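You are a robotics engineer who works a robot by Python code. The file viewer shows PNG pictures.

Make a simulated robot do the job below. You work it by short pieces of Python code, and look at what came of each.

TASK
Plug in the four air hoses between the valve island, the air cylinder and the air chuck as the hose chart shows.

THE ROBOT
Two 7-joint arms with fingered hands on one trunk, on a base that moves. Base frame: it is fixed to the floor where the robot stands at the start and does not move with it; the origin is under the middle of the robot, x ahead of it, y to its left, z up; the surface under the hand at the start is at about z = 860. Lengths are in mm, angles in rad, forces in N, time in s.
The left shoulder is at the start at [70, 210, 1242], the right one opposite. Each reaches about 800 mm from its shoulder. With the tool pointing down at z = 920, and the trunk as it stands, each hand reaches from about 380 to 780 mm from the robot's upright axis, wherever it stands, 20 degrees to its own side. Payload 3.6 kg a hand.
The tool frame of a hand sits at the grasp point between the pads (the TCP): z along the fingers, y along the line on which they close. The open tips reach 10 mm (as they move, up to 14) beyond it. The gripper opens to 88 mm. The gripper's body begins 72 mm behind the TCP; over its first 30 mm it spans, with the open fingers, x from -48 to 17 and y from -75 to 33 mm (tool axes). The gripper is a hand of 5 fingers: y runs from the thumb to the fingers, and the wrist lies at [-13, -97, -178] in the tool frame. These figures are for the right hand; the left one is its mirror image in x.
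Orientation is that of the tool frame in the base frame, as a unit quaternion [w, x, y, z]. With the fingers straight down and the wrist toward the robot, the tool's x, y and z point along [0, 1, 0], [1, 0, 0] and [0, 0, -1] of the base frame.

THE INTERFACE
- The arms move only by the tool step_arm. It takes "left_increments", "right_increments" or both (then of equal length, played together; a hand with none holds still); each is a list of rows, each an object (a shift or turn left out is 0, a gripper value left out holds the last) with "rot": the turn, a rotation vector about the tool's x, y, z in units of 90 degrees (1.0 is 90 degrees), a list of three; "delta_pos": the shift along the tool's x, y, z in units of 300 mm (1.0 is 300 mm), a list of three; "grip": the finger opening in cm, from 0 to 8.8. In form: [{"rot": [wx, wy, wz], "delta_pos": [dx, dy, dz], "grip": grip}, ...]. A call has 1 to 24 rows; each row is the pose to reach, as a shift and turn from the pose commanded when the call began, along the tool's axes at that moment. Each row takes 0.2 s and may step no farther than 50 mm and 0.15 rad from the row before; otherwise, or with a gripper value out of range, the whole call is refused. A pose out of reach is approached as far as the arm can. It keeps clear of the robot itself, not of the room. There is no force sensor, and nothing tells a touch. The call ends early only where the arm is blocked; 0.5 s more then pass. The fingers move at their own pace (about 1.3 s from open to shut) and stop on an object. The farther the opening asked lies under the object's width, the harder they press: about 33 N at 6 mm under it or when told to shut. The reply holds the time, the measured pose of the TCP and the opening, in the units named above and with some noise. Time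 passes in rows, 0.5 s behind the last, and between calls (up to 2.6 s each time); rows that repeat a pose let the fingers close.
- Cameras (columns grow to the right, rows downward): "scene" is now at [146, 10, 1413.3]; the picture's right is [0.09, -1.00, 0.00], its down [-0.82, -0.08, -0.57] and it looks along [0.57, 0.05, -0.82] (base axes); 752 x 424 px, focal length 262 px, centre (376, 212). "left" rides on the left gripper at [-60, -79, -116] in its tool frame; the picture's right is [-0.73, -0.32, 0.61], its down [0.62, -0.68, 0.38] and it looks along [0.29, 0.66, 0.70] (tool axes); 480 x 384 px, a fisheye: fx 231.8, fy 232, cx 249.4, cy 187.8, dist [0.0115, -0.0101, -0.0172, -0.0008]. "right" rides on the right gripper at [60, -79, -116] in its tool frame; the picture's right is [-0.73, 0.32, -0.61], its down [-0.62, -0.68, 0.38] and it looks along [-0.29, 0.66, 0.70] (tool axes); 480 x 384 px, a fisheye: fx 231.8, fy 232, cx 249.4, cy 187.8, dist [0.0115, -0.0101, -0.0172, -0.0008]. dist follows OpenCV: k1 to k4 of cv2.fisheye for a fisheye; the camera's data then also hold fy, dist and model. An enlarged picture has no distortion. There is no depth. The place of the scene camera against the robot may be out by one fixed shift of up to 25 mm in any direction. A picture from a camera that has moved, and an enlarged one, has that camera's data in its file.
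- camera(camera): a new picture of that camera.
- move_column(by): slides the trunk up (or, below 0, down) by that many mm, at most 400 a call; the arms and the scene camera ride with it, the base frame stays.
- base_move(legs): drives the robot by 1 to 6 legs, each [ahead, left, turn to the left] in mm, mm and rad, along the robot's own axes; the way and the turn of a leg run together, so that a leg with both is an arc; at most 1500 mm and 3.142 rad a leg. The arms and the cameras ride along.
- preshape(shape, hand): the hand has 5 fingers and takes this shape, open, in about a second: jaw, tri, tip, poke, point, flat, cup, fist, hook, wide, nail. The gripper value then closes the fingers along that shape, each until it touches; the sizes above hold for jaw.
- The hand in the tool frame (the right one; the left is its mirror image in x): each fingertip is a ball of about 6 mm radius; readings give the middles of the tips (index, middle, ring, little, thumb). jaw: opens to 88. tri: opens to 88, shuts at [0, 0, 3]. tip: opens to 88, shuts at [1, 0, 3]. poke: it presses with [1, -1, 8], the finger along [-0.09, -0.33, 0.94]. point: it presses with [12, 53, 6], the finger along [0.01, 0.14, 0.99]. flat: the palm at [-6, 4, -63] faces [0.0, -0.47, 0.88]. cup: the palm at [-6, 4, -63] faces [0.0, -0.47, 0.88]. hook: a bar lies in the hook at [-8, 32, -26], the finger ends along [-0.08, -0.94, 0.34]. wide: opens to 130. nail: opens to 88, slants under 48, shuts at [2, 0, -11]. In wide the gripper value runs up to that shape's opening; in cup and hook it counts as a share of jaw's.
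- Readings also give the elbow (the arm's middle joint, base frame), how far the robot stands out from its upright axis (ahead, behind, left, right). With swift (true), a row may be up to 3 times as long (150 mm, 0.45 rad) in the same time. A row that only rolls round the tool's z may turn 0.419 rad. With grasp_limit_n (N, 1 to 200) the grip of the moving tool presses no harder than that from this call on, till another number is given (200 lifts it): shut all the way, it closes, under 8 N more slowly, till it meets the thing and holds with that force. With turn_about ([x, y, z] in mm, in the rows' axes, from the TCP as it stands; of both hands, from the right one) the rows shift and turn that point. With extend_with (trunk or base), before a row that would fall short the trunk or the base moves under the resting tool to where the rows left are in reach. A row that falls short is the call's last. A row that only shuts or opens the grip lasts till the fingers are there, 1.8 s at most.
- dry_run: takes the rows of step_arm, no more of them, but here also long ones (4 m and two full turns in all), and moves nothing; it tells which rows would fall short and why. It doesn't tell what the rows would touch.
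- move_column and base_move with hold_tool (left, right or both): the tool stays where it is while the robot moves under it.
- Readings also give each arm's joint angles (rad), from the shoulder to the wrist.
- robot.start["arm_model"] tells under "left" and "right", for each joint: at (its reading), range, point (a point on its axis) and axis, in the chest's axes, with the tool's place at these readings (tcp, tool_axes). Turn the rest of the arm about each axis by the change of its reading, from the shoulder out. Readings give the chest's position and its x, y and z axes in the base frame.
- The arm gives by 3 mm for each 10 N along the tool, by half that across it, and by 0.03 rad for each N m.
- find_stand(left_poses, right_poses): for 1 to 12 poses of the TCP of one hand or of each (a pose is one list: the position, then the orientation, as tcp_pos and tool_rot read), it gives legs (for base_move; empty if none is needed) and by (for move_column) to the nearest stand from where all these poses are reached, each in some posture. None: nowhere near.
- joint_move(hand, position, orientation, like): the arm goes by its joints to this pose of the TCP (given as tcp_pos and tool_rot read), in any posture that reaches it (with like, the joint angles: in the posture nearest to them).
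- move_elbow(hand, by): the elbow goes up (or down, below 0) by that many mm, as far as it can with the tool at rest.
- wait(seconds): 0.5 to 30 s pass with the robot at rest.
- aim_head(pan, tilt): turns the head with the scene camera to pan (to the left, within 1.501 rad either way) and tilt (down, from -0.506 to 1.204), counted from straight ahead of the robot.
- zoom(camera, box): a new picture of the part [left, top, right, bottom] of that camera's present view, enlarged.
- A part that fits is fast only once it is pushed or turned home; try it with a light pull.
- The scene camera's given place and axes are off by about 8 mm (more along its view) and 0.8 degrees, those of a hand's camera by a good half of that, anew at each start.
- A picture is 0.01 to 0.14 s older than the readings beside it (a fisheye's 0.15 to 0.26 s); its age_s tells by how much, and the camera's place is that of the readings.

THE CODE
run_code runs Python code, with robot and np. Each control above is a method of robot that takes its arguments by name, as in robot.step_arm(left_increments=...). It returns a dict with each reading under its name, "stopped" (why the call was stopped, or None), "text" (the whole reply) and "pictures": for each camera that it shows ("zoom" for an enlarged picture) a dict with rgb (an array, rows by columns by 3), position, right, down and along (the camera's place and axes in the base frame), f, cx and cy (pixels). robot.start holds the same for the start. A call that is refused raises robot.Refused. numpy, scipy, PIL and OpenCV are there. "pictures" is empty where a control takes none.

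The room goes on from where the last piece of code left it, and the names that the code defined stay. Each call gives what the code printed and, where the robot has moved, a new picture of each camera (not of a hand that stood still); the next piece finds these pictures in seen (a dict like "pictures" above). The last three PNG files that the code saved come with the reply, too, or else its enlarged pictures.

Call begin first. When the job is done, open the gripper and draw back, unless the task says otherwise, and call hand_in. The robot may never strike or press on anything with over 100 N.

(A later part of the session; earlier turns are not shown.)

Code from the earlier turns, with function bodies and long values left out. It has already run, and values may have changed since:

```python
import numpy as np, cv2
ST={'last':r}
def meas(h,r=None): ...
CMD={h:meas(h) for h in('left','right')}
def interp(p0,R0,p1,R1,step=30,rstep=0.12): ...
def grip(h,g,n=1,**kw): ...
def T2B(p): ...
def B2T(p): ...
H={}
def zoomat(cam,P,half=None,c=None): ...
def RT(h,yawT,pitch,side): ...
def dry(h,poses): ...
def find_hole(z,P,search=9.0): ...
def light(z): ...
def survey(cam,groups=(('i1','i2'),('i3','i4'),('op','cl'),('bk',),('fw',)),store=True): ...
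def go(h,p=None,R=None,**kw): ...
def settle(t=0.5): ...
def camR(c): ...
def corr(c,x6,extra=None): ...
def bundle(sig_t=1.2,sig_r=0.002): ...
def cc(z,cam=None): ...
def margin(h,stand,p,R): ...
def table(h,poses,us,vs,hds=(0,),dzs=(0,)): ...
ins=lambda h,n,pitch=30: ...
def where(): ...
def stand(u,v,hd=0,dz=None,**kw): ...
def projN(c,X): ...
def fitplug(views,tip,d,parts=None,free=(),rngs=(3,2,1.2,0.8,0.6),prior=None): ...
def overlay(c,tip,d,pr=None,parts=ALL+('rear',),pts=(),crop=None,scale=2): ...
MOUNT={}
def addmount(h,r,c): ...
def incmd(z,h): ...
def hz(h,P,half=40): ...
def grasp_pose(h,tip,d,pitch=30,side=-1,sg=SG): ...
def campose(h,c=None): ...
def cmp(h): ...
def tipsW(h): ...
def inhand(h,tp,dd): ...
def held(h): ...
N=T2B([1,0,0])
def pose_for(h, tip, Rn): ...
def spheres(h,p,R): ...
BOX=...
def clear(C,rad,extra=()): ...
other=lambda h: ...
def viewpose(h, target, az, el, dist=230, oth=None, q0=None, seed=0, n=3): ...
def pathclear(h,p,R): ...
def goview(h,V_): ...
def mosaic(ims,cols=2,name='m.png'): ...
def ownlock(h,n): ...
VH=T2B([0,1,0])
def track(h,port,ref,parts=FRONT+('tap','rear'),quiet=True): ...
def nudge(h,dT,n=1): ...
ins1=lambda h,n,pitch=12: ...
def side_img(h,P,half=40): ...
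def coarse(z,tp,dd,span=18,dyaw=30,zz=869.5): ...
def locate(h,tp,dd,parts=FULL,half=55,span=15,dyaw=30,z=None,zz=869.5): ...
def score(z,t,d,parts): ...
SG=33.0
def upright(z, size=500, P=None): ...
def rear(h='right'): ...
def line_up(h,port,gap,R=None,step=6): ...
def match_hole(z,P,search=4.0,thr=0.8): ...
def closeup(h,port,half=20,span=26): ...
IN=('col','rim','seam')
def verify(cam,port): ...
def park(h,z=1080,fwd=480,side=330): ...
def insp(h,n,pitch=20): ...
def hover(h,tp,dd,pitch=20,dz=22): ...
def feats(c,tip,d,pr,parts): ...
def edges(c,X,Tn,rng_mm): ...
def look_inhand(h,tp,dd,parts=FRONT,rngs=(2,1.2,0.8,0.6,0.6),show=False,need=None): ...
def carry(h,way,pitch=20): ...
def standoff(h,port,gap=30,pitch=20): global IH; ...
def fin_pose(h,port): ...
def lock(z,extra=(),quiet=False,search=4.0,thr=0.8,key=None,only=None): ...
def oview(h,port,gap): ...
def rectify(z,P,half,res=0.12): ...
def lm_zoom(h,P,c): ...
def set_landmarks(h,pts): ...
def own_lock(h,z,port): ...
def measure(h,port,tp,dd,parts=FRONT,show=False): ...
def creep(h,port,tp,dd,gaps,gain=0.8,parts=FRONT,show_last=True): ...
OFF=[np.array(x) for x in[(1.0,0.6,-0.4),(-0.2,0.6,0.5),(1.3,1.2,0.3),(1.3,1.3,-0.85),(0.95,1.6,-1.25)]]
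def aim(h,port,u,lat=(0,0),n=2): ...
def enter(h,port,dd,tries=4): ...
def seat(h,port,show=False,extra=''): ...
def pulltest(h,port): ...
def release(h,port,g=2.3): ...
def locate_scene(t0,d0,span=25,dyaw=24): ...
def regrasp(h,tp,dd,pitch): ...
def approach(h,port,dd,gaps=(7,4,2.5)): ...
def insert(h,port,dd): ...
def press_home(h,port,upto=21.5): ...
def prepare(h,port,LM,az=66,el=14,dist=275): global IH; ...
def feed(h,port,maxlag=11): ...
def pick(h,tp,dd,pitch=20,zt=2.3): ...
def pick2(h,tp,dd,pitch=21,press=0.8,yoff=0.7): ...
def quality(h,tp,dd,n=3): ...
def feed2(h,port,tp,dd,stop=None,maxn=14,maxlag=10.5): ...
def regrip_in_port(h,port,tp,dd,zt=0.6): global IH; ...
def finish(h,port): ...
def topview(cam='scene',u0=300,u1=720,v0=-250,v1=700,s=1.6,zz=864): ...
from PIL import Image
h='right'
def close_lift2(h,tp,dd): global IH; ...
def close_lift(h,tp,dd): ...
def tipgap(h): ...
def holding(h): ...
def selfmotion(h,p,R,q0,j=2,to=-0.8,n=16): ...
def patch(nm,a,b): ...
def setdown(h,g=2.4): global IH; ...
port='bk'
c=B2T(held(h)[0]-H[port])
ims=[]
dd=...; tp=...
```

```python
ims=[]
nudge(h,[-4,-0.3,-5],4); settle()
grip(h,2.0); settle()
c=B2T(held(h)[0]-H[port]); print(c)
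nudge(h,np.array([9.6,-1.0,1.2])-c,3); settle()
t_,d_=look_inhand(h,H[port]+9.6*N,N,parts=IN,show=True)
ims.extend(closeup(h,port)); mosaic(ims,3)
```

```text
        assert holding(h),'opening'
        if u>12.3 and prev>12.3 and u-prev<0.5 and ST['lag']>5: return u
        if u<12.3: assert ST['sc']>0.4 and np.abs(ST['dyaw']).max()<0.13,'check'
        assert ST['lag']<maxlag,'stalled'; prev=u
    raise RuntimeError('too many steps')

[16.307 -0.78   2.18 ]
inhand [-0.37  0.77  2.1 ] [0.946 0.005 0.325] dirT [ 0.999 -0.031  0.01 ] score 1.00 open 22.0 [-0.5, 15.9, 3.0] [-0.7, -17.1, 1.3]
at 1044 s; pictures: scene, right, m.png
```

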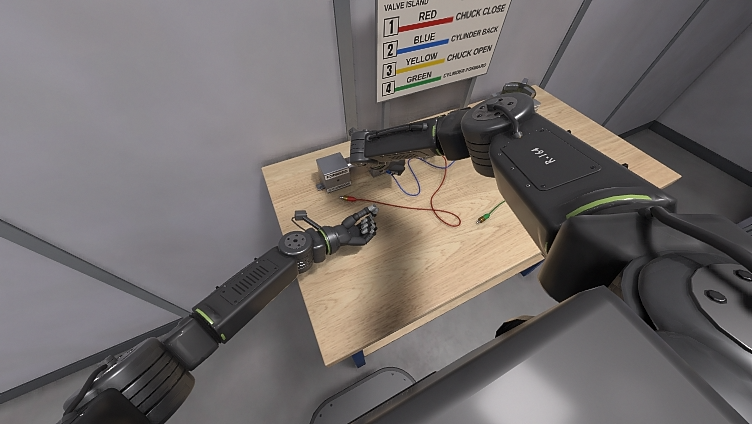

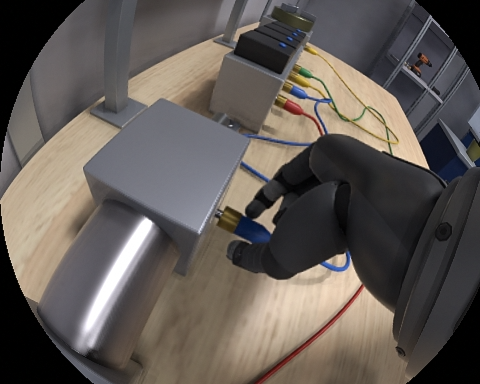

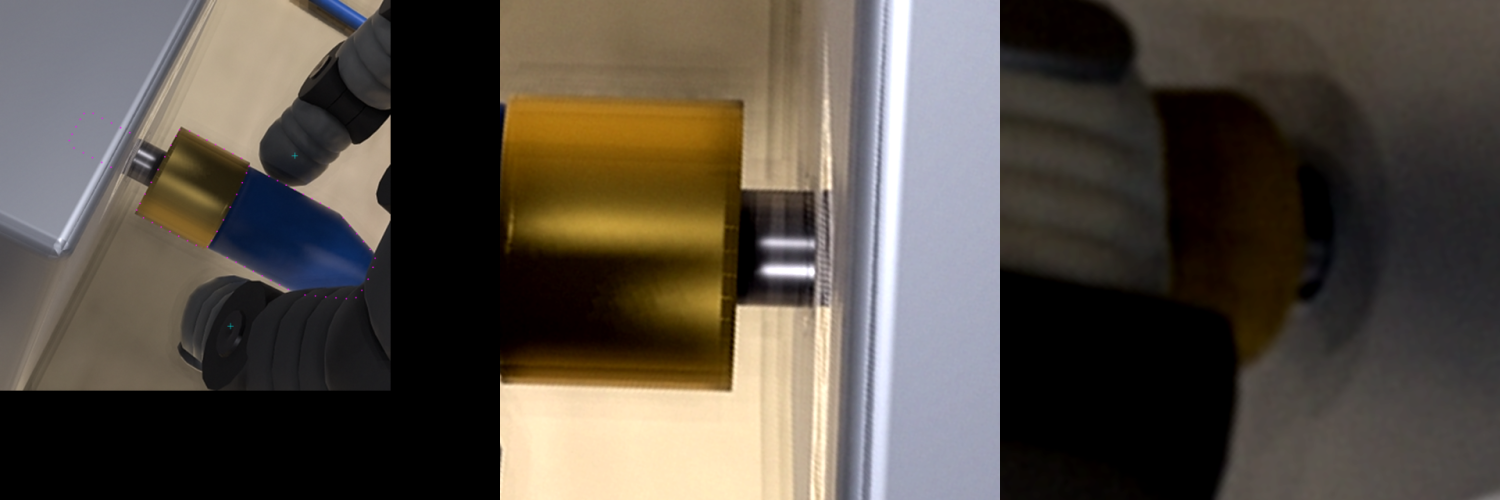

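```python
ims=[]
def own_seat(h,port,ug,extra=''):
    ST['nohole']=True
    lo=own_lock(h,cc(zoomat(h,H[port]-10*N,42)),port); best=None
    def pri(t,d):
        k=((t-H[port])@N)/(d@N); e=B2T(t-k*d-H[port]); return np.tile([e[1]*0.02,e[2]*0.3,d[2]*3],20)
    for du,dv in[(0,0),(1.3,0),(4,0),(2.6,0),(-1.3,0),(0,1.2),(0,-1.2),(4,1.2),(4,-1.2),(1.3,1.2),(1.3,-1.2),(5,0)]:
        t,d,pr,e=fitplug([lo],H[port]+min(14.5,ug+du)*N+dv*VH,N,parts=[IN],rngs=(1.3,0.8,0.6),prior=pri); sc_=score(lo,t,d,IN)
        if best is None or sc_>best[0]: best=(sc_,t,d)
        if sc_>0.85: break
    sc_,t,d=best; u=(t-H[port])@N; c=B2T(held(h)[0]-H[port])
    mp,mR=MOUNT[h]; ih=mp+mR@(camR(lo).T@(t-SG*d-lo['position']))
    print(extra,'depth %.2f'%u,'lat %.2f yaw %.3f'%((t-H[port])@VH,d@VH),'sc %.2f'%sc_,'| cmd',c.round(1),'| inhand',ih.round(1),lo['ms'],'gap %.1f'%tipgap(h))
    ST['sc']=sc_; ST['lag']=c[0]+np.mean(OFF[-6:],0)[0]-u; ST['ih']=ih
    return u,t,d
def push(h,port,u,maxlag=11,maxn=10):
    u,t,d=own_seat(h,port,u); cum=0
    for k in range(maxn):
        y=d@VH; lat=float(np.clip(y*18,-0.8,0.8))*(abs(y)>0.015)*(ST['sc']>0.7); lat=np.clip(cum+lat,-2.5,2.5)-cum; cum+=lat
        nudge(h,[1.9 if ST['lag']<5 else 1.3,lat,0],2); settle(); u,t,d=own_seat(h,port,u)
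        if u>12.5 and ST['sc']>0.55: return u
        assert ST['lag']<maxlag,'stalled'; assert ST['ih'][0]>-5.5,'slid'
    raise RuntimeError('too many')
nudge(h,[0.3,-0.5,-1.0],2); settle()
grip(h,0.0,grasp_limit_n=5); settle(); grip(h,0.0,n=3,grasp_limit_n=14); settle(1)
t_,d_=look_inhand(h,t_,d_,parts=IN,need=2)
u,tp,dd=own_seat(h,port,9.6); IH=inhand(h,tp,dd); OFF.clear(); OFF.append(np.zeros(3))
try:
    u=push(h,port,u)
except Exception as ex: print('EX',repr(ex))
ims.extend(closeup(h,port)); mosaic(ims,2)
```

```text
inhand [ 0.32 -0.83 -0.1 ] [0.945 0.002 0.326] dirT [ 1.    -0.028  0.009] score 0.97 open 5.5 [0.9, 9.4, 4.5] [0.6, -11.2, 2.5]
 depth 9.36 lat -0.34 yaw -0.026 sc 1.00 | cmd [ 9.9 -1.5  0.2] | inhand [0.3 1.4 0.6] ['0.99', '0.99', 'res 0.2'] gap 20.7
 depth 9.36 lat -0.34 yaw -0.024 sc 1.00 | cmd [ 9.4 -0.3 -0. ] | inhand [0.3 1.4 0.5] ['0.99', '0.99', 'res 0.2'] gap 20.7
 depth 9.45 lat -0.34 yaw -0.012 sc 0.97 | cmd [11.3 -0.8 -0. ] | inhand [-0.3  1.3  0. ] ['0.99', '1.00', 'res 0.3'] gap 20.2
 depth 9.69 lat -0.54 yaw 0.013 sc 1.00 | cmd [13.2 -0.8 -0. ] | inhand [-0.9  1.5 -0.2] ['0.99', '0.99', 'res 0.2'] gap 20.6
 depth 9.72 lat -0.28 yaw 0.019 sc 1.00 | cmd [15.1 -0.8 -0. ] | inhand [-1.3  1.6  0.1] ['0.99', '0.99', 'res 0.3'] gap 21.5
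 depth 9.70 lat -0.39 yaw 0.011 sc 1.00 | cmd [16.4 -0.4 -0. ] | inhand [-1.5  1.6 -0.1] ['0.99', '0.99', 'res 0.0'] gap 21.5
 depth 12.81 lat -0.68 yaw -0.015 sc 1.00 | cmd [17.7 -0.4 -0. ] | inhand [-0.8  1.3 -0.1] ['0.97', '0.99', 'res 0.2'] gap 20.4
at 1056 s; pictures: scene, right, m.png
```

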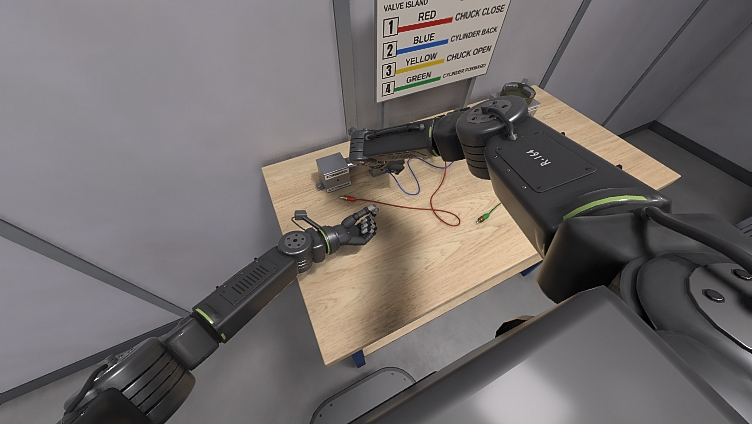

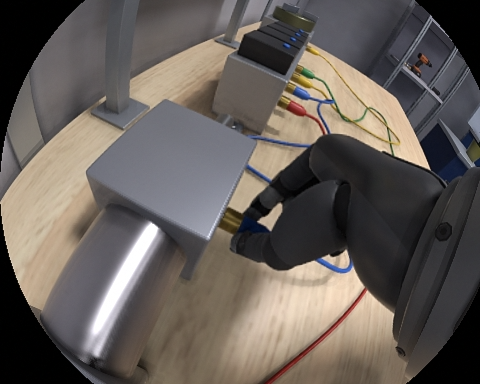

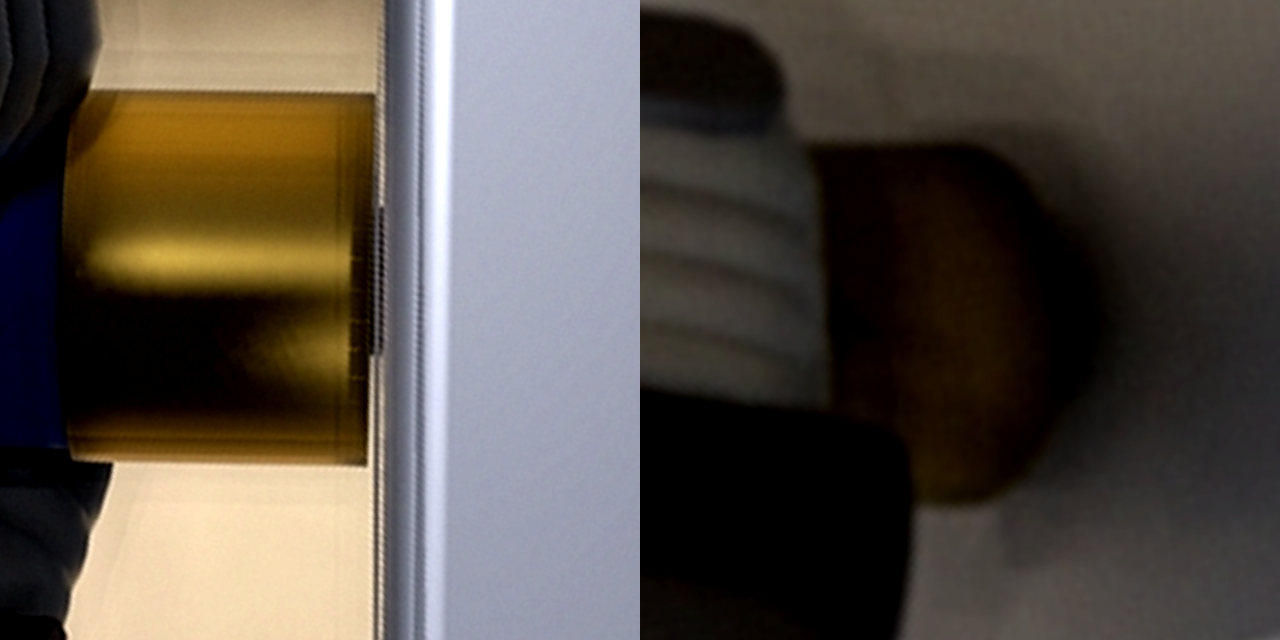

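```python
ims=[]
def home(h,port,u):
    for k in range(5):
        nudge(h,[1.3,0,0],2); settle(); u1,t,d=own_seat(h,port,u,'press')
        done=(u1-u<0.35 and ST['lag']>6); u=u1
        if done or ST['ih'][0]<-5: break
    seat(h,port,extra='side'); ims.extend(closeup(h,port))
    u,t,d=own_seat(h,port,u,'home'); lag=ST['lag']
    nudge(h,[-(lag+3.0),0,0],5); settle(); u1,t,d=own_seat(h,port,u,'pull'); seat(h,port,extra='side')
    ims.extend(closeup(h,port))
    nudge(h,[3.5,0,0],3); settle(); own_seat(h,port,u1,'rest')
    return u,u1
print(home(h,port,u)); mosaic(ims,2)
```

```text
press depth 12.65 lat -0.23 yaw 0.010 sc 0.72 | cmd [19.  -0.4 -0. ] | inhand [-1.6  2.1  0.5] ['0.97', '0.99', 'res 0.3'] gap 21.6
side depth 13.72 dir [ 0.01  -0.001] sc 0.71 [] | cmd 18.96 | shift [-2.8 -3.3 -6.6] [0.013 0.007] sc 0.75 open 5.0
home depth 12.75 lat -0.22 yaw 0.010 sc 0.72 | cmd [19.  -0.4 -0. ] | inhand [-1.5  2.   0.4] ['0.97', '0.99', 'res 0.0'] gap 21.6
pull depth 13.29 lat -0.30 yaw -0.022 sc 1.00 | cmd [ 9.7 -0.4 -0. ] | inhand [2.3 1.9 1.4] ['0.99', '0.99', 'res 0.3'] gap 22.1
side depth 14.18 dir [-0.001 -0.003] sc 0.76 [] | cmd 9.75 | shift [1.4 0.5 0.8] [-0.009  0.002] sc 1.00 open 5.0
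rest depth 13.47 lat -0.39 yaw -0.012 sc 1.00 | cmd [13.2 -0.4 -0. ] | inhand [1.1 2.  0.8] ['0.98', '0.99', 'res 0.2'] gap 21.3
(np.float64(12.745159383246417), np.float64(13.292741293622473))
at 1060 s; pictures: scene, m.png
```

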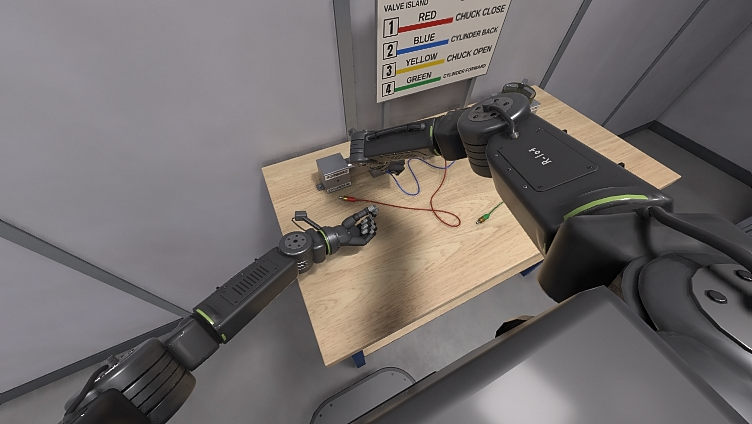

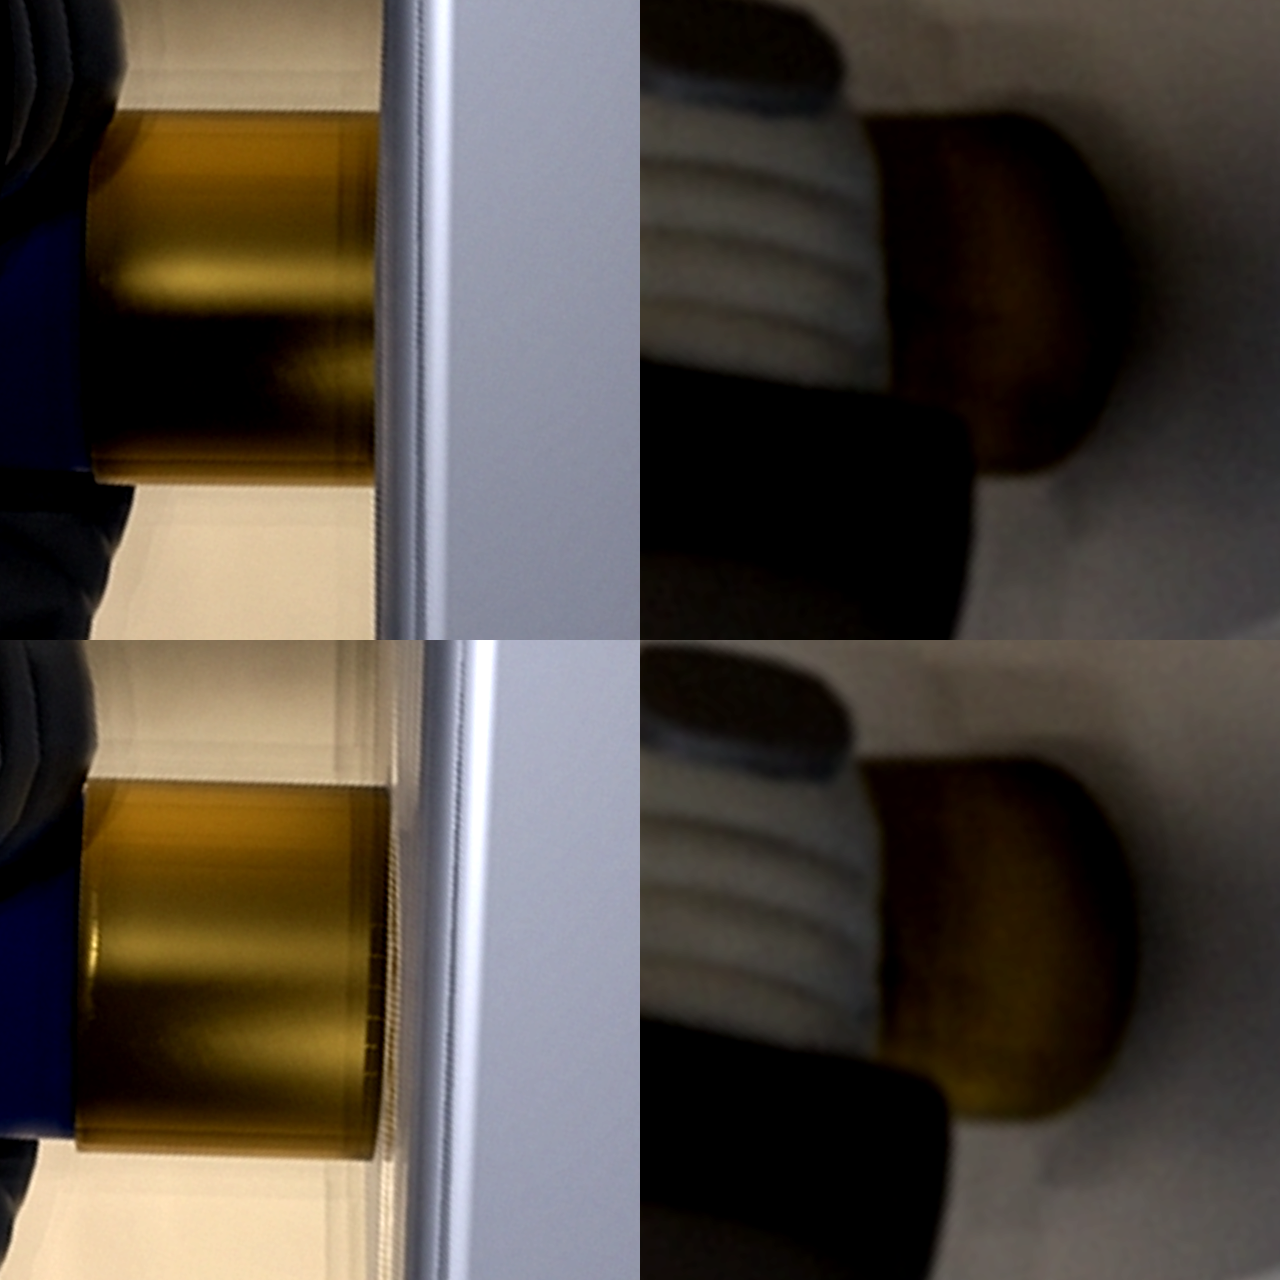

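```python
ims=[]
nudge(h,[7.3,0,0],6); settle(); seat(h,port,extra='press'); 
nudge(h,[-7.0,0,0],5); settle(); u,tp,dd=own_seat(h,port,13.5,'rest'); seat(h,port,extra='side')
ims.extend(closeup(h,port))
if u<13.9:
    pass
release(h,port)
ims.append(verify('left',port))
z=zoomat('right',H[port]-15*N,40); ims.append(cv2.resize(z['rgb'],(672,672),interpolation=cv2.INTER_CUBIC))
mosaic(ims,2)
```

```text
press depth 13.95 dir [ 0.034 -0.002] sc 0.71 [] | cmd 20.55 | shift [-2.7 -0.4  0.4] [ 0.029 -0.004] sc 0.72 open 5.6
rest depth 13.30 lat -0.31 yaw 0.006 sc 1.00 | cmd [13.5 -0.4 -0. ] | inhand [1.4 2.1 0.3] ['0.99', '0.99', 'res 0.1'] gap 19.9
side depth 14.26 dir [0.009 0.009] sc 0.63 [] | cmd 13.55 | shift [0.2 0.5 1.9] [ 0.017 -0.006] sc 1.00 open 6.2
bk depth 12.94 [ 1.     0.003 -0.003] sc 0.94 locks 0
at 1069 s; pictures: scene, right, m.png
```

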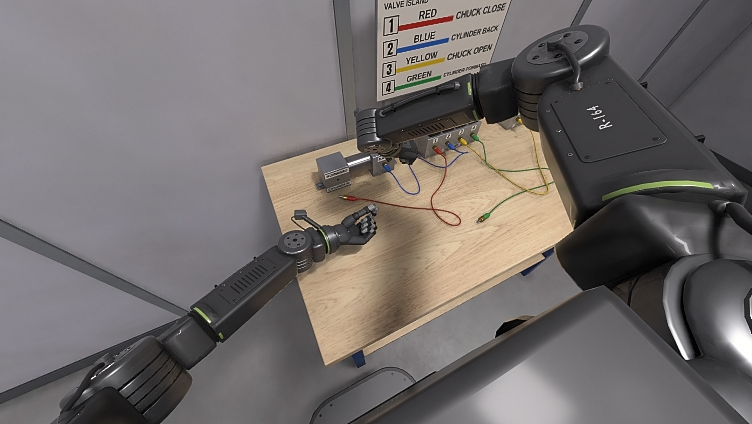

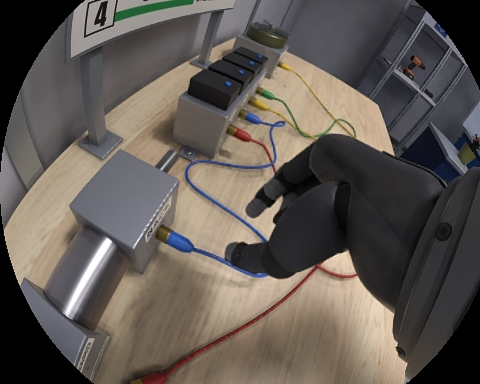

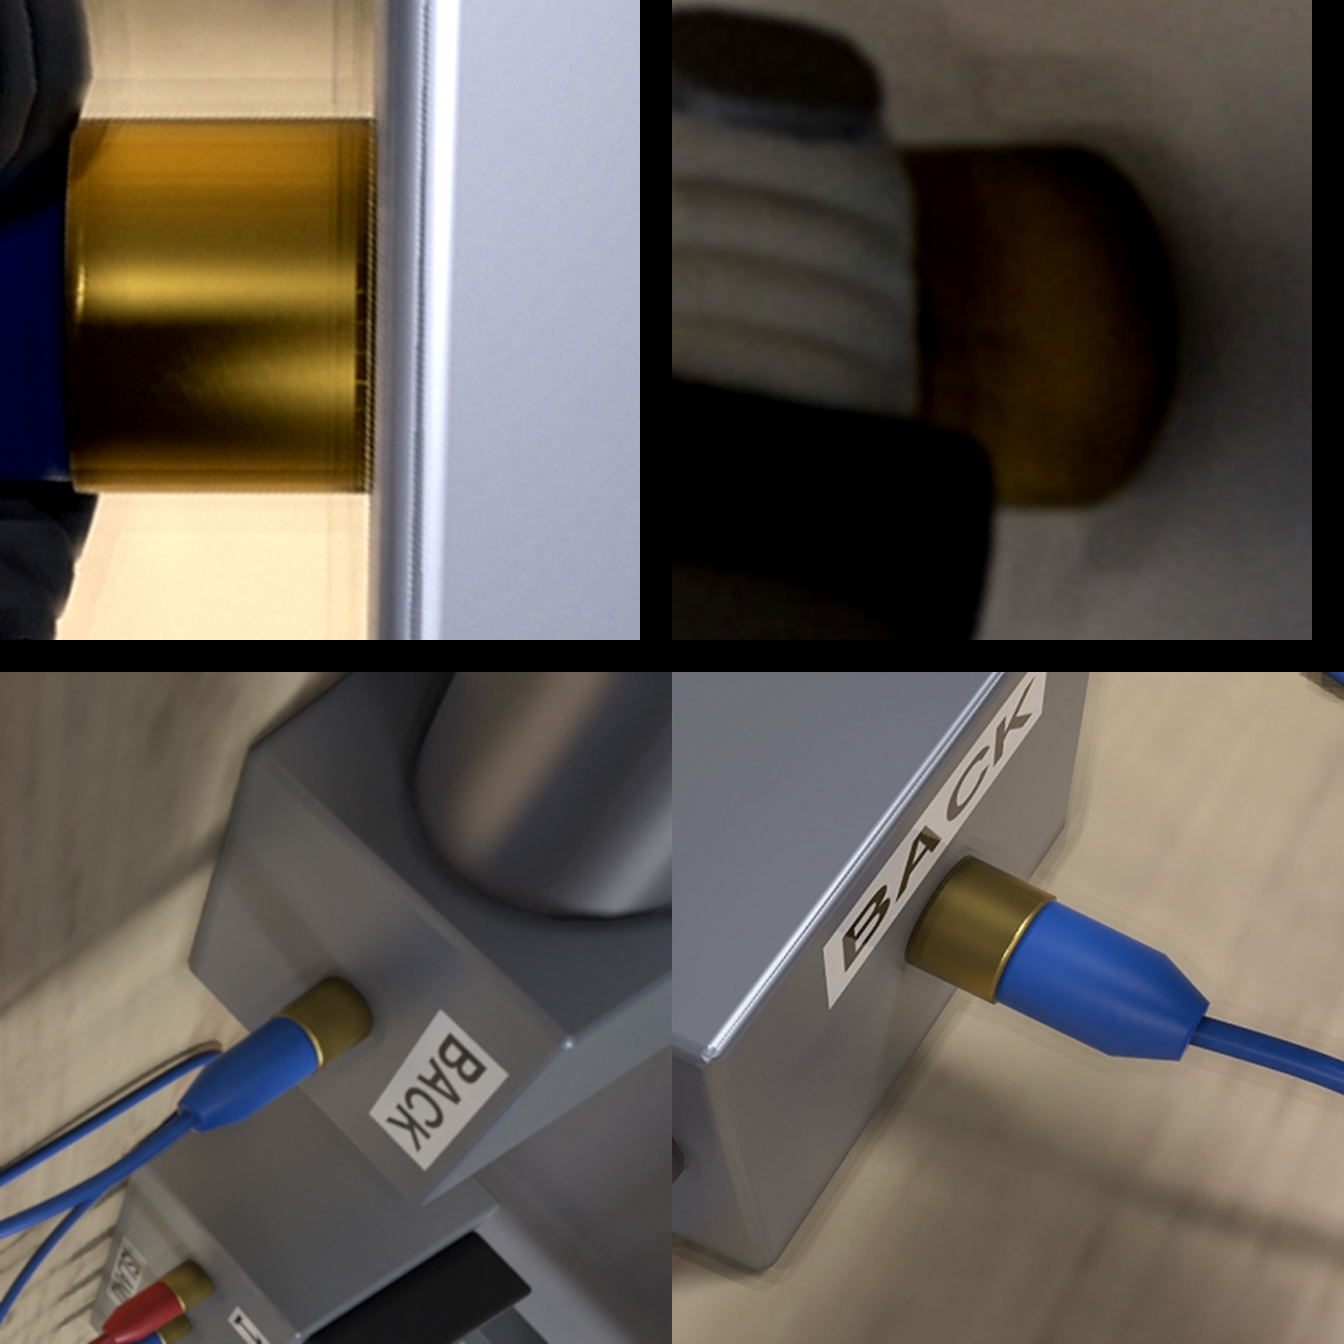

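```python
ims=[]
go('left',CMD['left'][0]+T2B([-10,120,40]),verbose=False); park('left')
go('right',T2B([560,430,1060]),RT('right',50,10,1)); park('right',side=420,fwd=380)
r2=locate_scene(T2B([648,601,869.5]),T2B([np.cos(np.radians(52)),np.sin(np.radians(52)),0]),span=20,dyaw=20)
Image.fromarray(topview('scene',300,720,-100,700)).save('top.png')
mosaic(ims,2)
```

```text
right at [ 653.2  275.5 1061.7] err [2.175 2.247 1.7  ] rot err [-0.001  0.    -0.004] open 22.9 q [1.887, 1.155, -2.173, 1.998, 0.845, -1.129, 1.843] t 1079.7
plug [648.294 602.9   869.742] yaw 52.5 score 0.88
at 1082 s; pictures: scene, right, left, top.png, m.png
```

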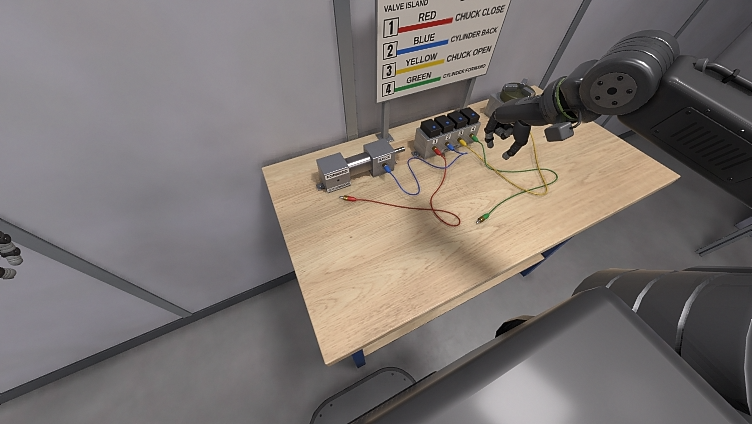

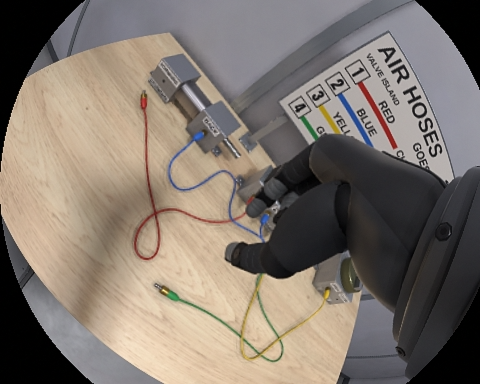

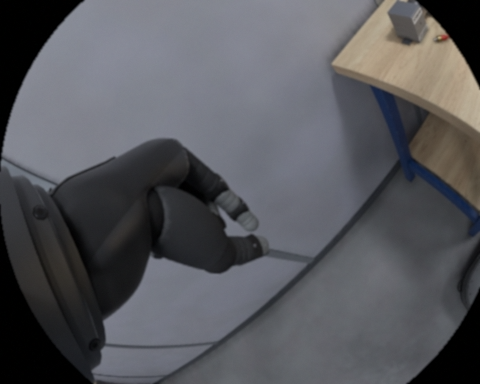

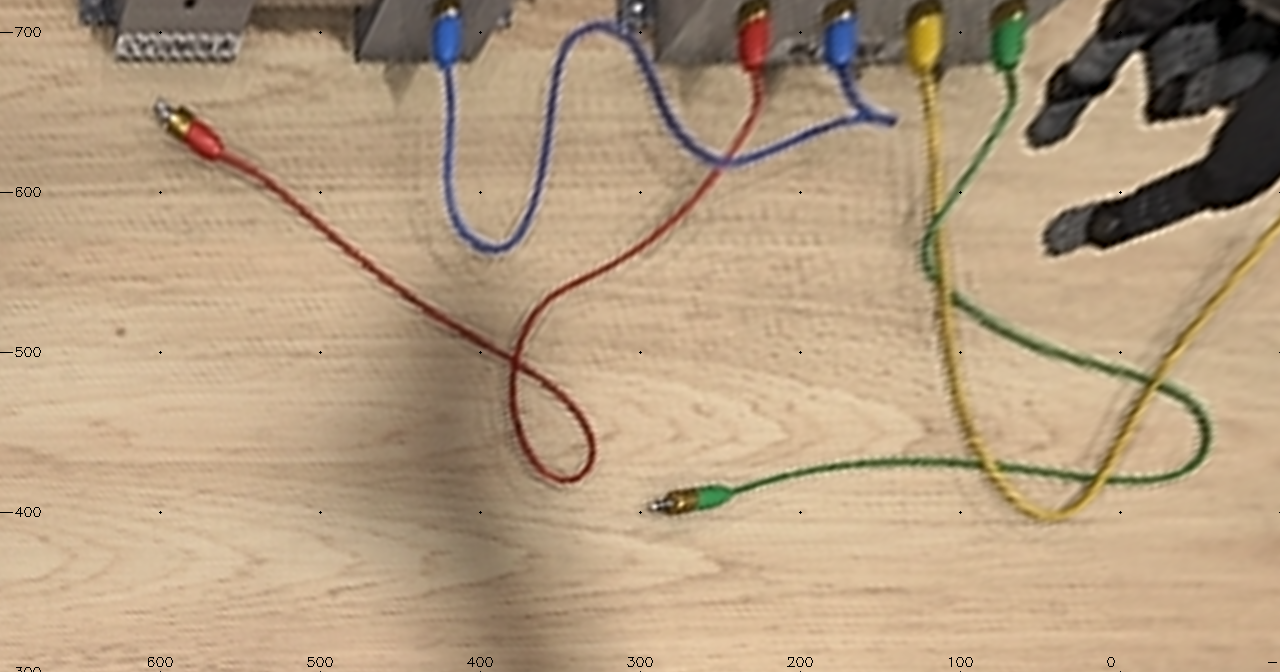

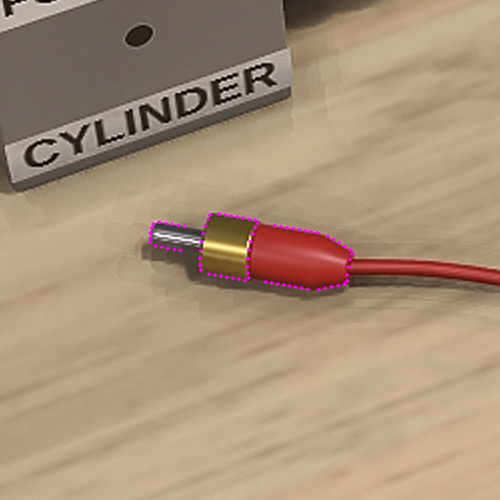

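```python
h='right'
G,Rg=grasp_pose(h,*r2,21,1,SG)
table(h,[(G,Rg),(T2B([520,500,900]),RT(h,40,21,1))],(30,),(765,850,920),dzs=(60,))
C,rad=spheres(h,G,Rg); print(np.c_[np.array([B2T(c) for c in C]).round(0),rad])
def boxd(C,rad,b):
    T=np.array([B2T(c) for c in C]); lo=np.array([x[0] for x in b]); hi=np.array([x[1] for x in b]); return np.linalg.norm(np.maximum(0,np.maximum(lo-T,T-hi)),axis=1)-rad
print(boxd(C,rad,BOX[3]).round(0), boxd(C,rad,BOX[5]).round(0))
print(dry(h,interp(*CMD[h],G+[0,0,110],Rg,80,0.3)[:24])['text'])
```

```text
hd 0 dz 60 v (765, 850, 920)
  u 30 0.40 0.17 | 0.54 0.37 | 0.70 0.59
[[ 634.  572.  870.    9.]
 [ 622.  581.  870.    9.]
 [ 642.  559.  891.   12.]
 [ 603.  585.  892.   14.]
 [ 588.  582.  923.   22.]
 [ 645.  552.  917.   14.]
 [ 635.  540.  911.   14.]
 [ 627.  530.  906.   14.]
 [ 620.  520.  901.   14.]
 [ 621.  548.  939.   20.]
 [ 592.  562.  958.   20.]
 [ 606.  528.  929.   20.]
 [ 576.  541.  948.   20.]
 [ 543.  567.  988.   45.]
 [ 504.  575. 1033.   48.]
 [ 567.  637. 1010.   25.]]
[ 39.  51.  28.  65.  72.  23.  33.  41.  48.  41.  72.  56.  86. 102. 152. 109.] [142. 154. 131. 168. 175. 126. 136. 144. 151. 144. 173. 159. 189. 197. 233. 193.]
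every row is in reach
right fingertips at the last pose, as now bent (base frame): [[765.0, 384.0, 979.0], [736.0, 386.0, 1016.0], [722.0, 379.0, 1017.0], [713.0, 374.0, 1019.0], [744.0, 411.0, 979.0]]
at 1082 s; pictures: scene
```

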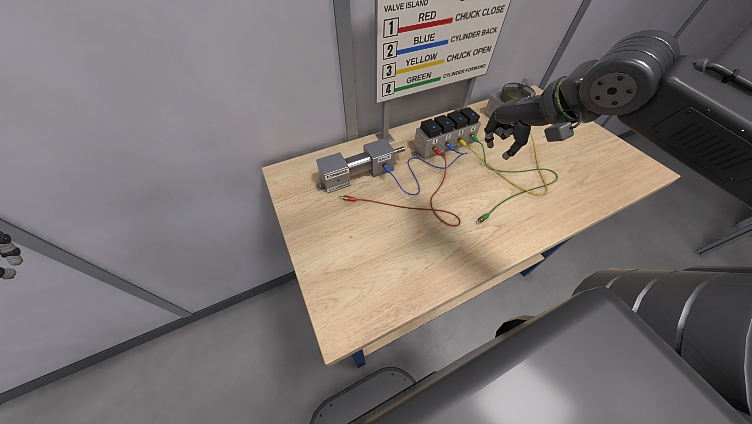

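```python
ims=[]
print(pathclear(h,G+[0,0,110],Rg))
tp,dd=hover(h,*r2,pitch=21)
mosaic(ims,2)
```

```text
[ 51.756 402.586]
right at [755.6 397.4 891.7] err [ 1.986  0.154 -1.949] rot err [-0.005  0.002  0.002] open 24.9 q [1.333, 0.642, -2.033, 1.536, 0.45, -0.911, 2.342] t 1087.2
inhand [-8.67  0.96 21.73] [ 0.943 -0.005  0.333] dirT [0.606 0.795 0.027] score 0.89 open 24.9 [-1.0, 17.8, 2.7] [0.3, -19.2, 2.8]
at 1088 s; pictures: scene, right, m.png
```

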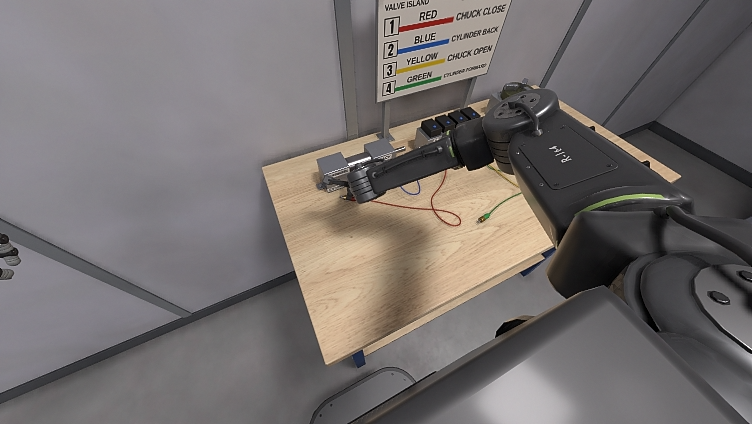

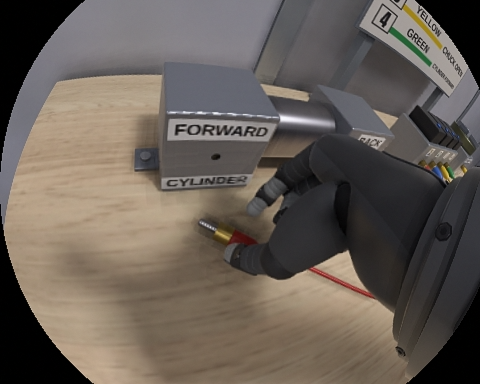

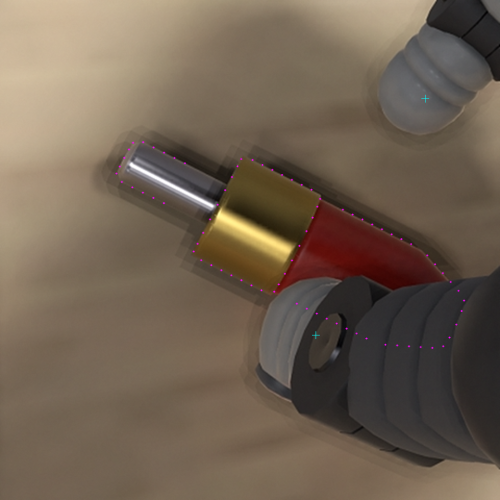

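```python
ims=[]
tp,dd=pick2(h,tp,dd)
carry(h,[(590,545,892,52),(520,500,900,52)],pitch=21); print(ST['last']['right_joint angles'])
tp,dd=look_inhand(h,*held(h),need=1,show=True); IH=inhand(h,tp,dd)
mosaic(ims,2)
```

```text
inhand [-2.79 -0.97  9.32] [ 0.942 -0.006  0.336] dirT [0.601 0.799 0.024] score 0.91 open 24.9 [-1.0, 17.8, 2.7] [0.3, -19.2, 2.8]
inhand [0.19 0.93 2.05] [0.938 0.007 0.346] dirT [0.606 0.795 0.013] score 0.96 open 24.7 [-1.0, 17.8, 2.7] [0.3, -19.2, 2.8]
inhand [0.5  0.18 2.48] [ 0.94  -0.018  0.34 ] dirT [0.586 0.81  0.019] score 0.94 open 7.9 [0.8, 11.1, 4.1] [1.9, -10.9, 3.6]
inhand [0.16 0.23 3.22] [0.94  0.019 0.34 ] dirT [0.616 0.787 0.019] score 0.87 open 5.3 [0.1, 11.3, 3.2] [1.9, -10.9, 3.6]
inhand [ 0.   -0.19  2.52] [ 0.938 -0.024  0.345] dirT [0.582 0.813 0.014] score 0.81 open 7.3 [1.3, 10.5, 2.2] [0.6, -10.9, 3.0]
[1.323, 1.023, -2.122, 1.946, 0.185, -0.969, 2.454]
inhand [0.34 0.02 3.14] [0.947 0.016 0.322] dirT [0.628 0.778 0.039] score 0.98 open 7.3 [1.4, 10.1, 3.0] [0.6, -10.9, 3.0]
at 1103 s; pictures: scene, right, m.png
```

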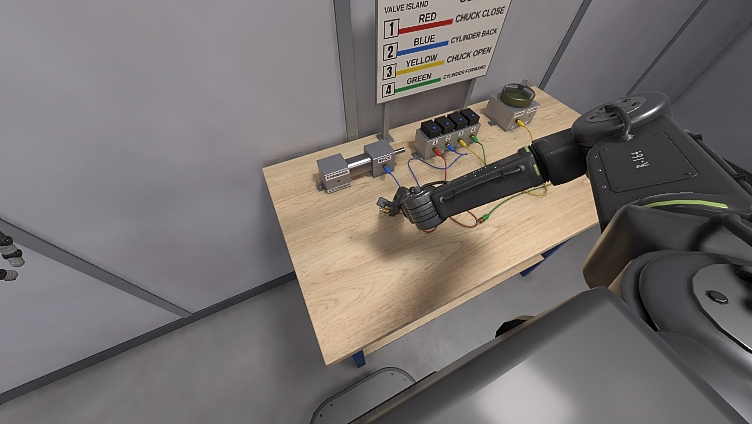

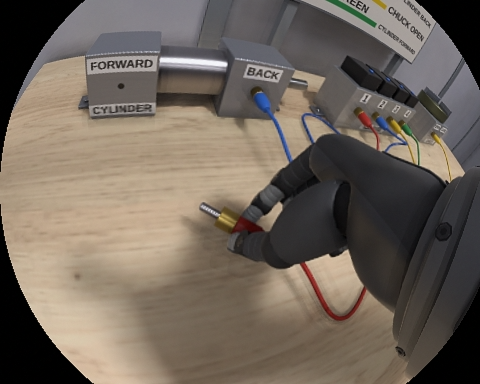

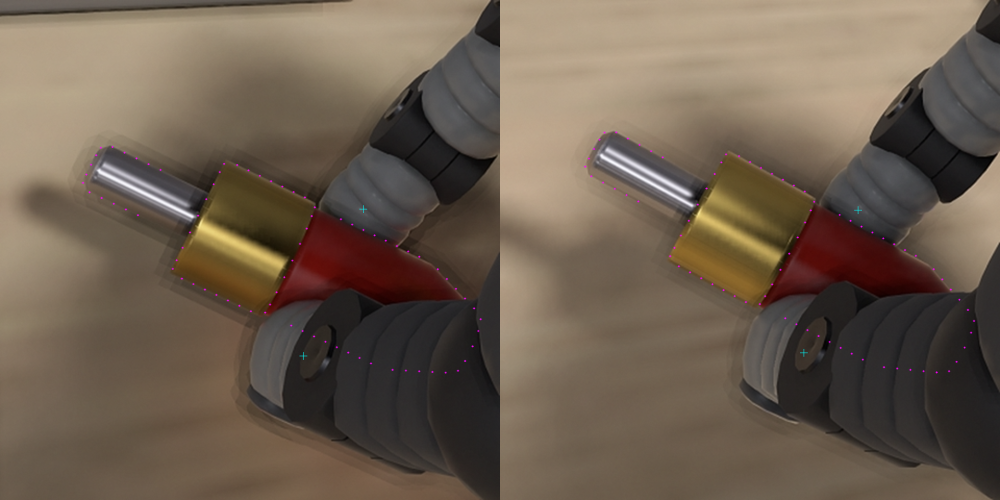

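```python
ims=[]
carry(h,[(505,490,915,45)],pitch=21)
stand(28,500,0)
print(B2T(CMD[h][0]))
tp,dd=look_inhand(h,*held(h),need=1,show=True); IH=inhand(h,tp,dd)
Image.fromarray(topview('scene',300,720,-100,700)).save('top.png')
mosaic(ims,2)
```

```text
base [162.8, 477.9, -0.255] None chest [163.9, 481.9, 1303.7] t 1106.7
stand [ 35.8 503.6   0.1  60.7]
[508.823 236.232 916.3  ]
inhand [ 0.34 -0.28  3.  ] [0.946 0.022 0.325] dirT [0.717 0.696 0.035] score 0.96 open 6.8 [1.4, 10.1, 3.0] [0.6, -10.9, 3.0]
at 1107 s; pictures: scene, right, left, top.png, m.png
```

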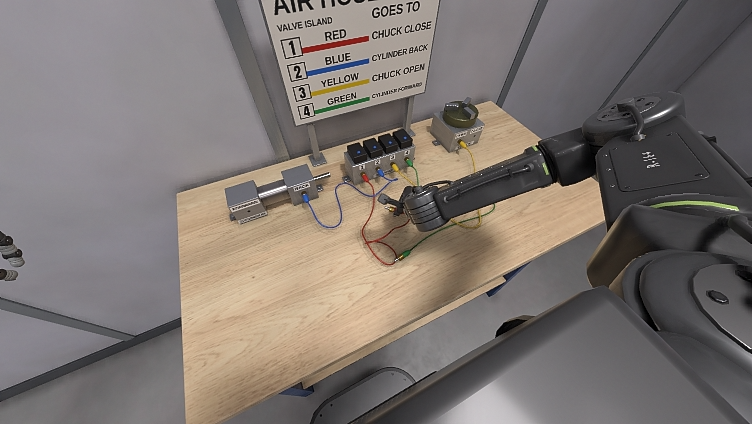

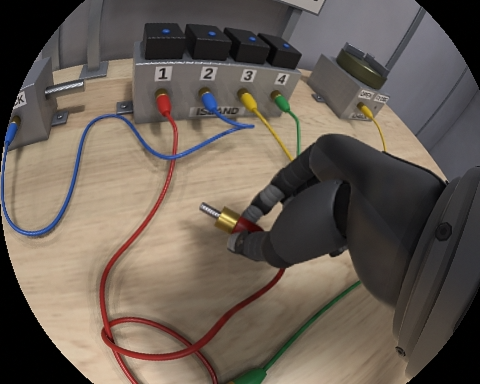

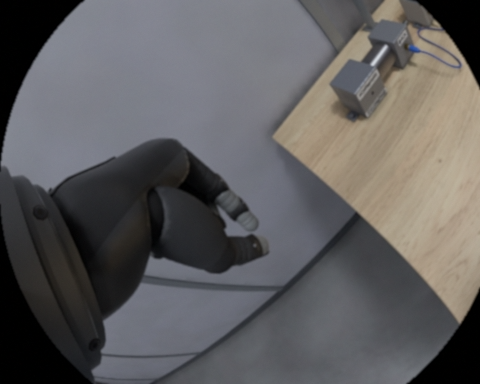

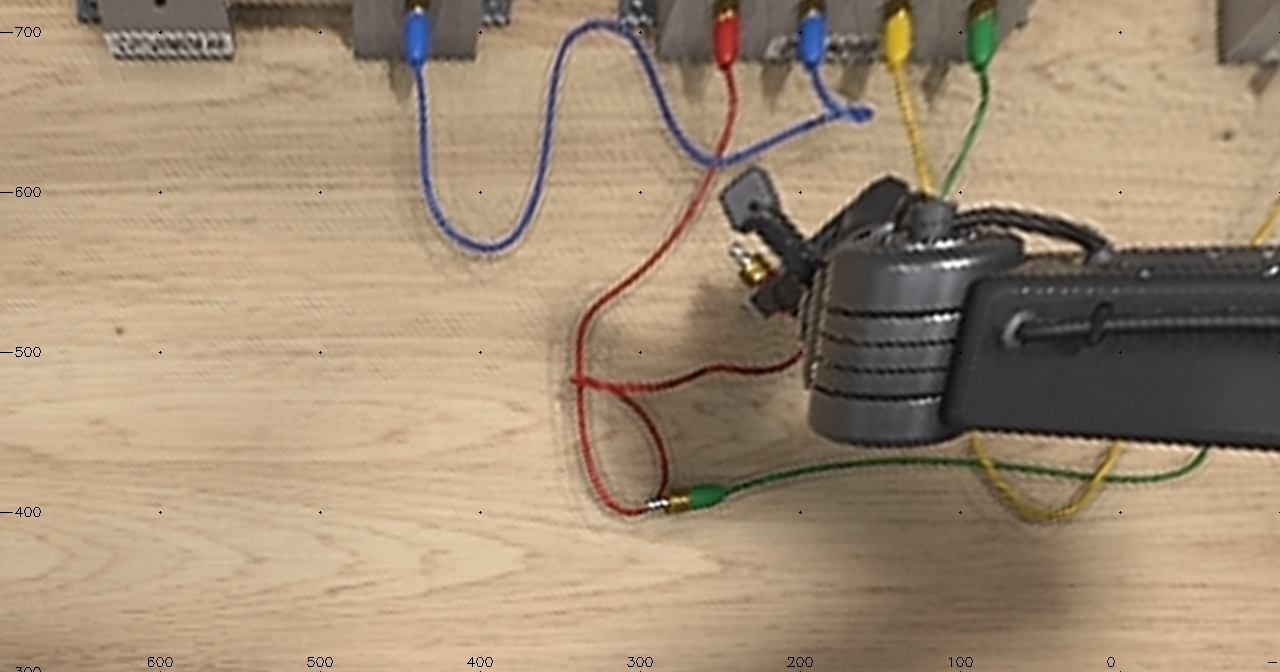

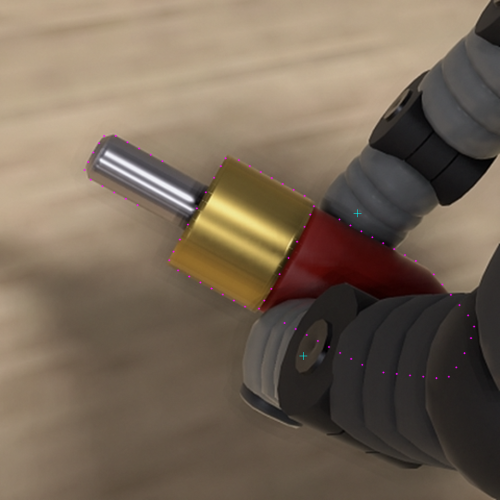

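```python
ims=[]
carry(h,[(560,200,918,38)],pitch=21); print(ST['last']['right_joint angles'])
stand(30,350,0)
print(B2T(CMD[h][0]))
tp,dd=look_inhand(h,*held(h),need=1); IH=inhand(h,tp,dd)
Image.fromarray(topview('scene',300,720,-250,550)).save('top.png')
```

```text
[1.335, 1.012, -2.025, 1.834, 0.372, -1.054, 2.463]
base [115.9, 327.7, -0.26] None chest [117.2, 327.8, 1303.7] t 1110.8
stand [ 28.6 346.4  -0.1  60.7]
[555.061  39.005 917.3  ]
inhand [ 0.31 -0.41  2.91] [0.948 0.018 0.318] dirT [0.801 0.597 0.042] score 0.98 open 6.8 [1.4, 10.1, 3.0] [0.6, -10.9, 3.0]
at 1111 s; pictures: scene, right, left, top.png
```

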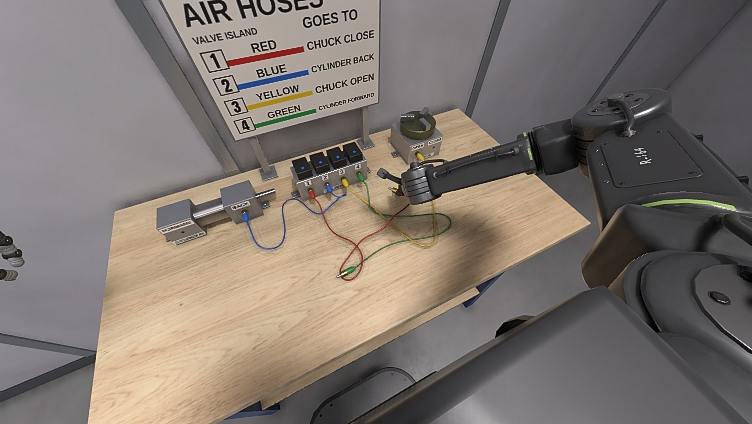

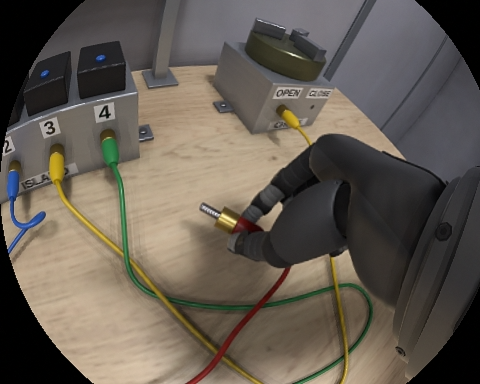

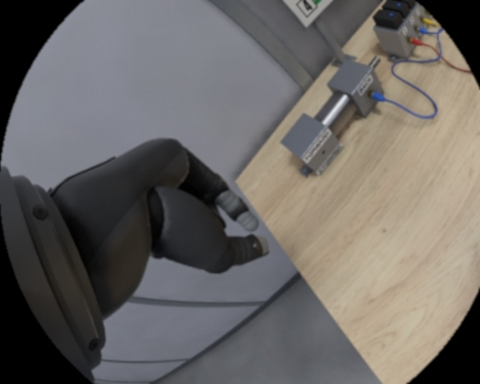

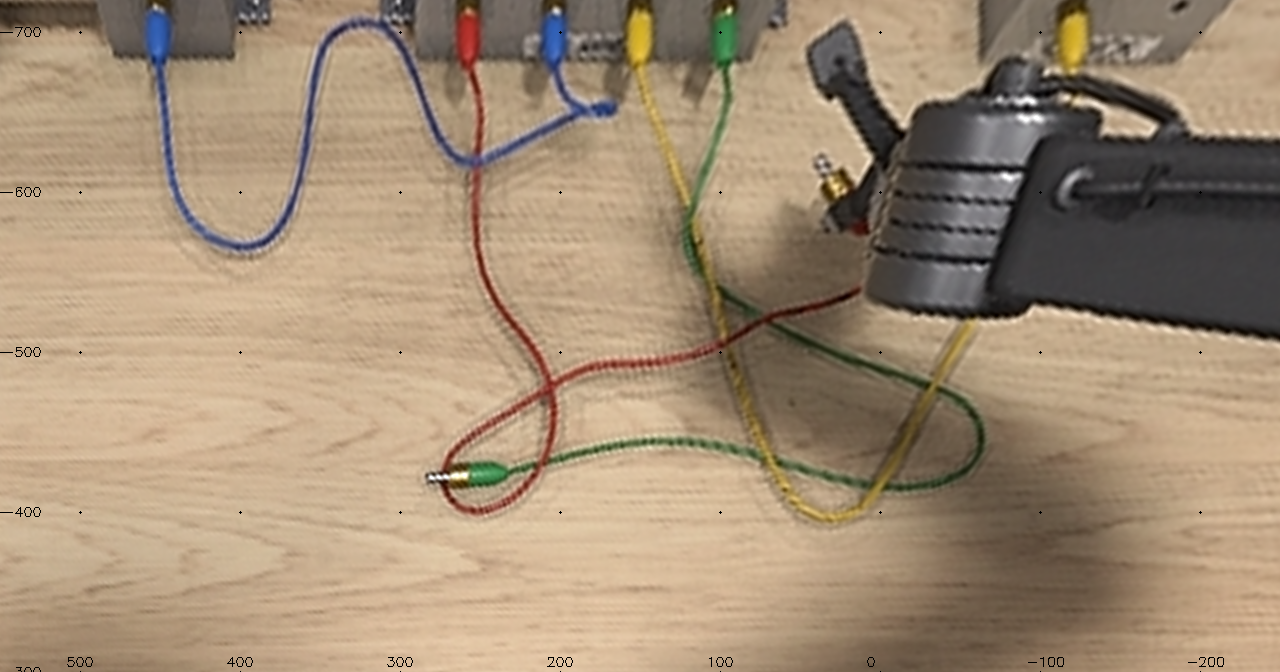

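```python
ims=[]
ims.append(zoomat('scene',T2B([435,240,866]),40)['rgb'])
ims.append(zoomat('scene',T2B([480,200,866]),40)['rgb'])
mosaic(ims,1)
```

```text
at 1111 s; pictures: m.png
```

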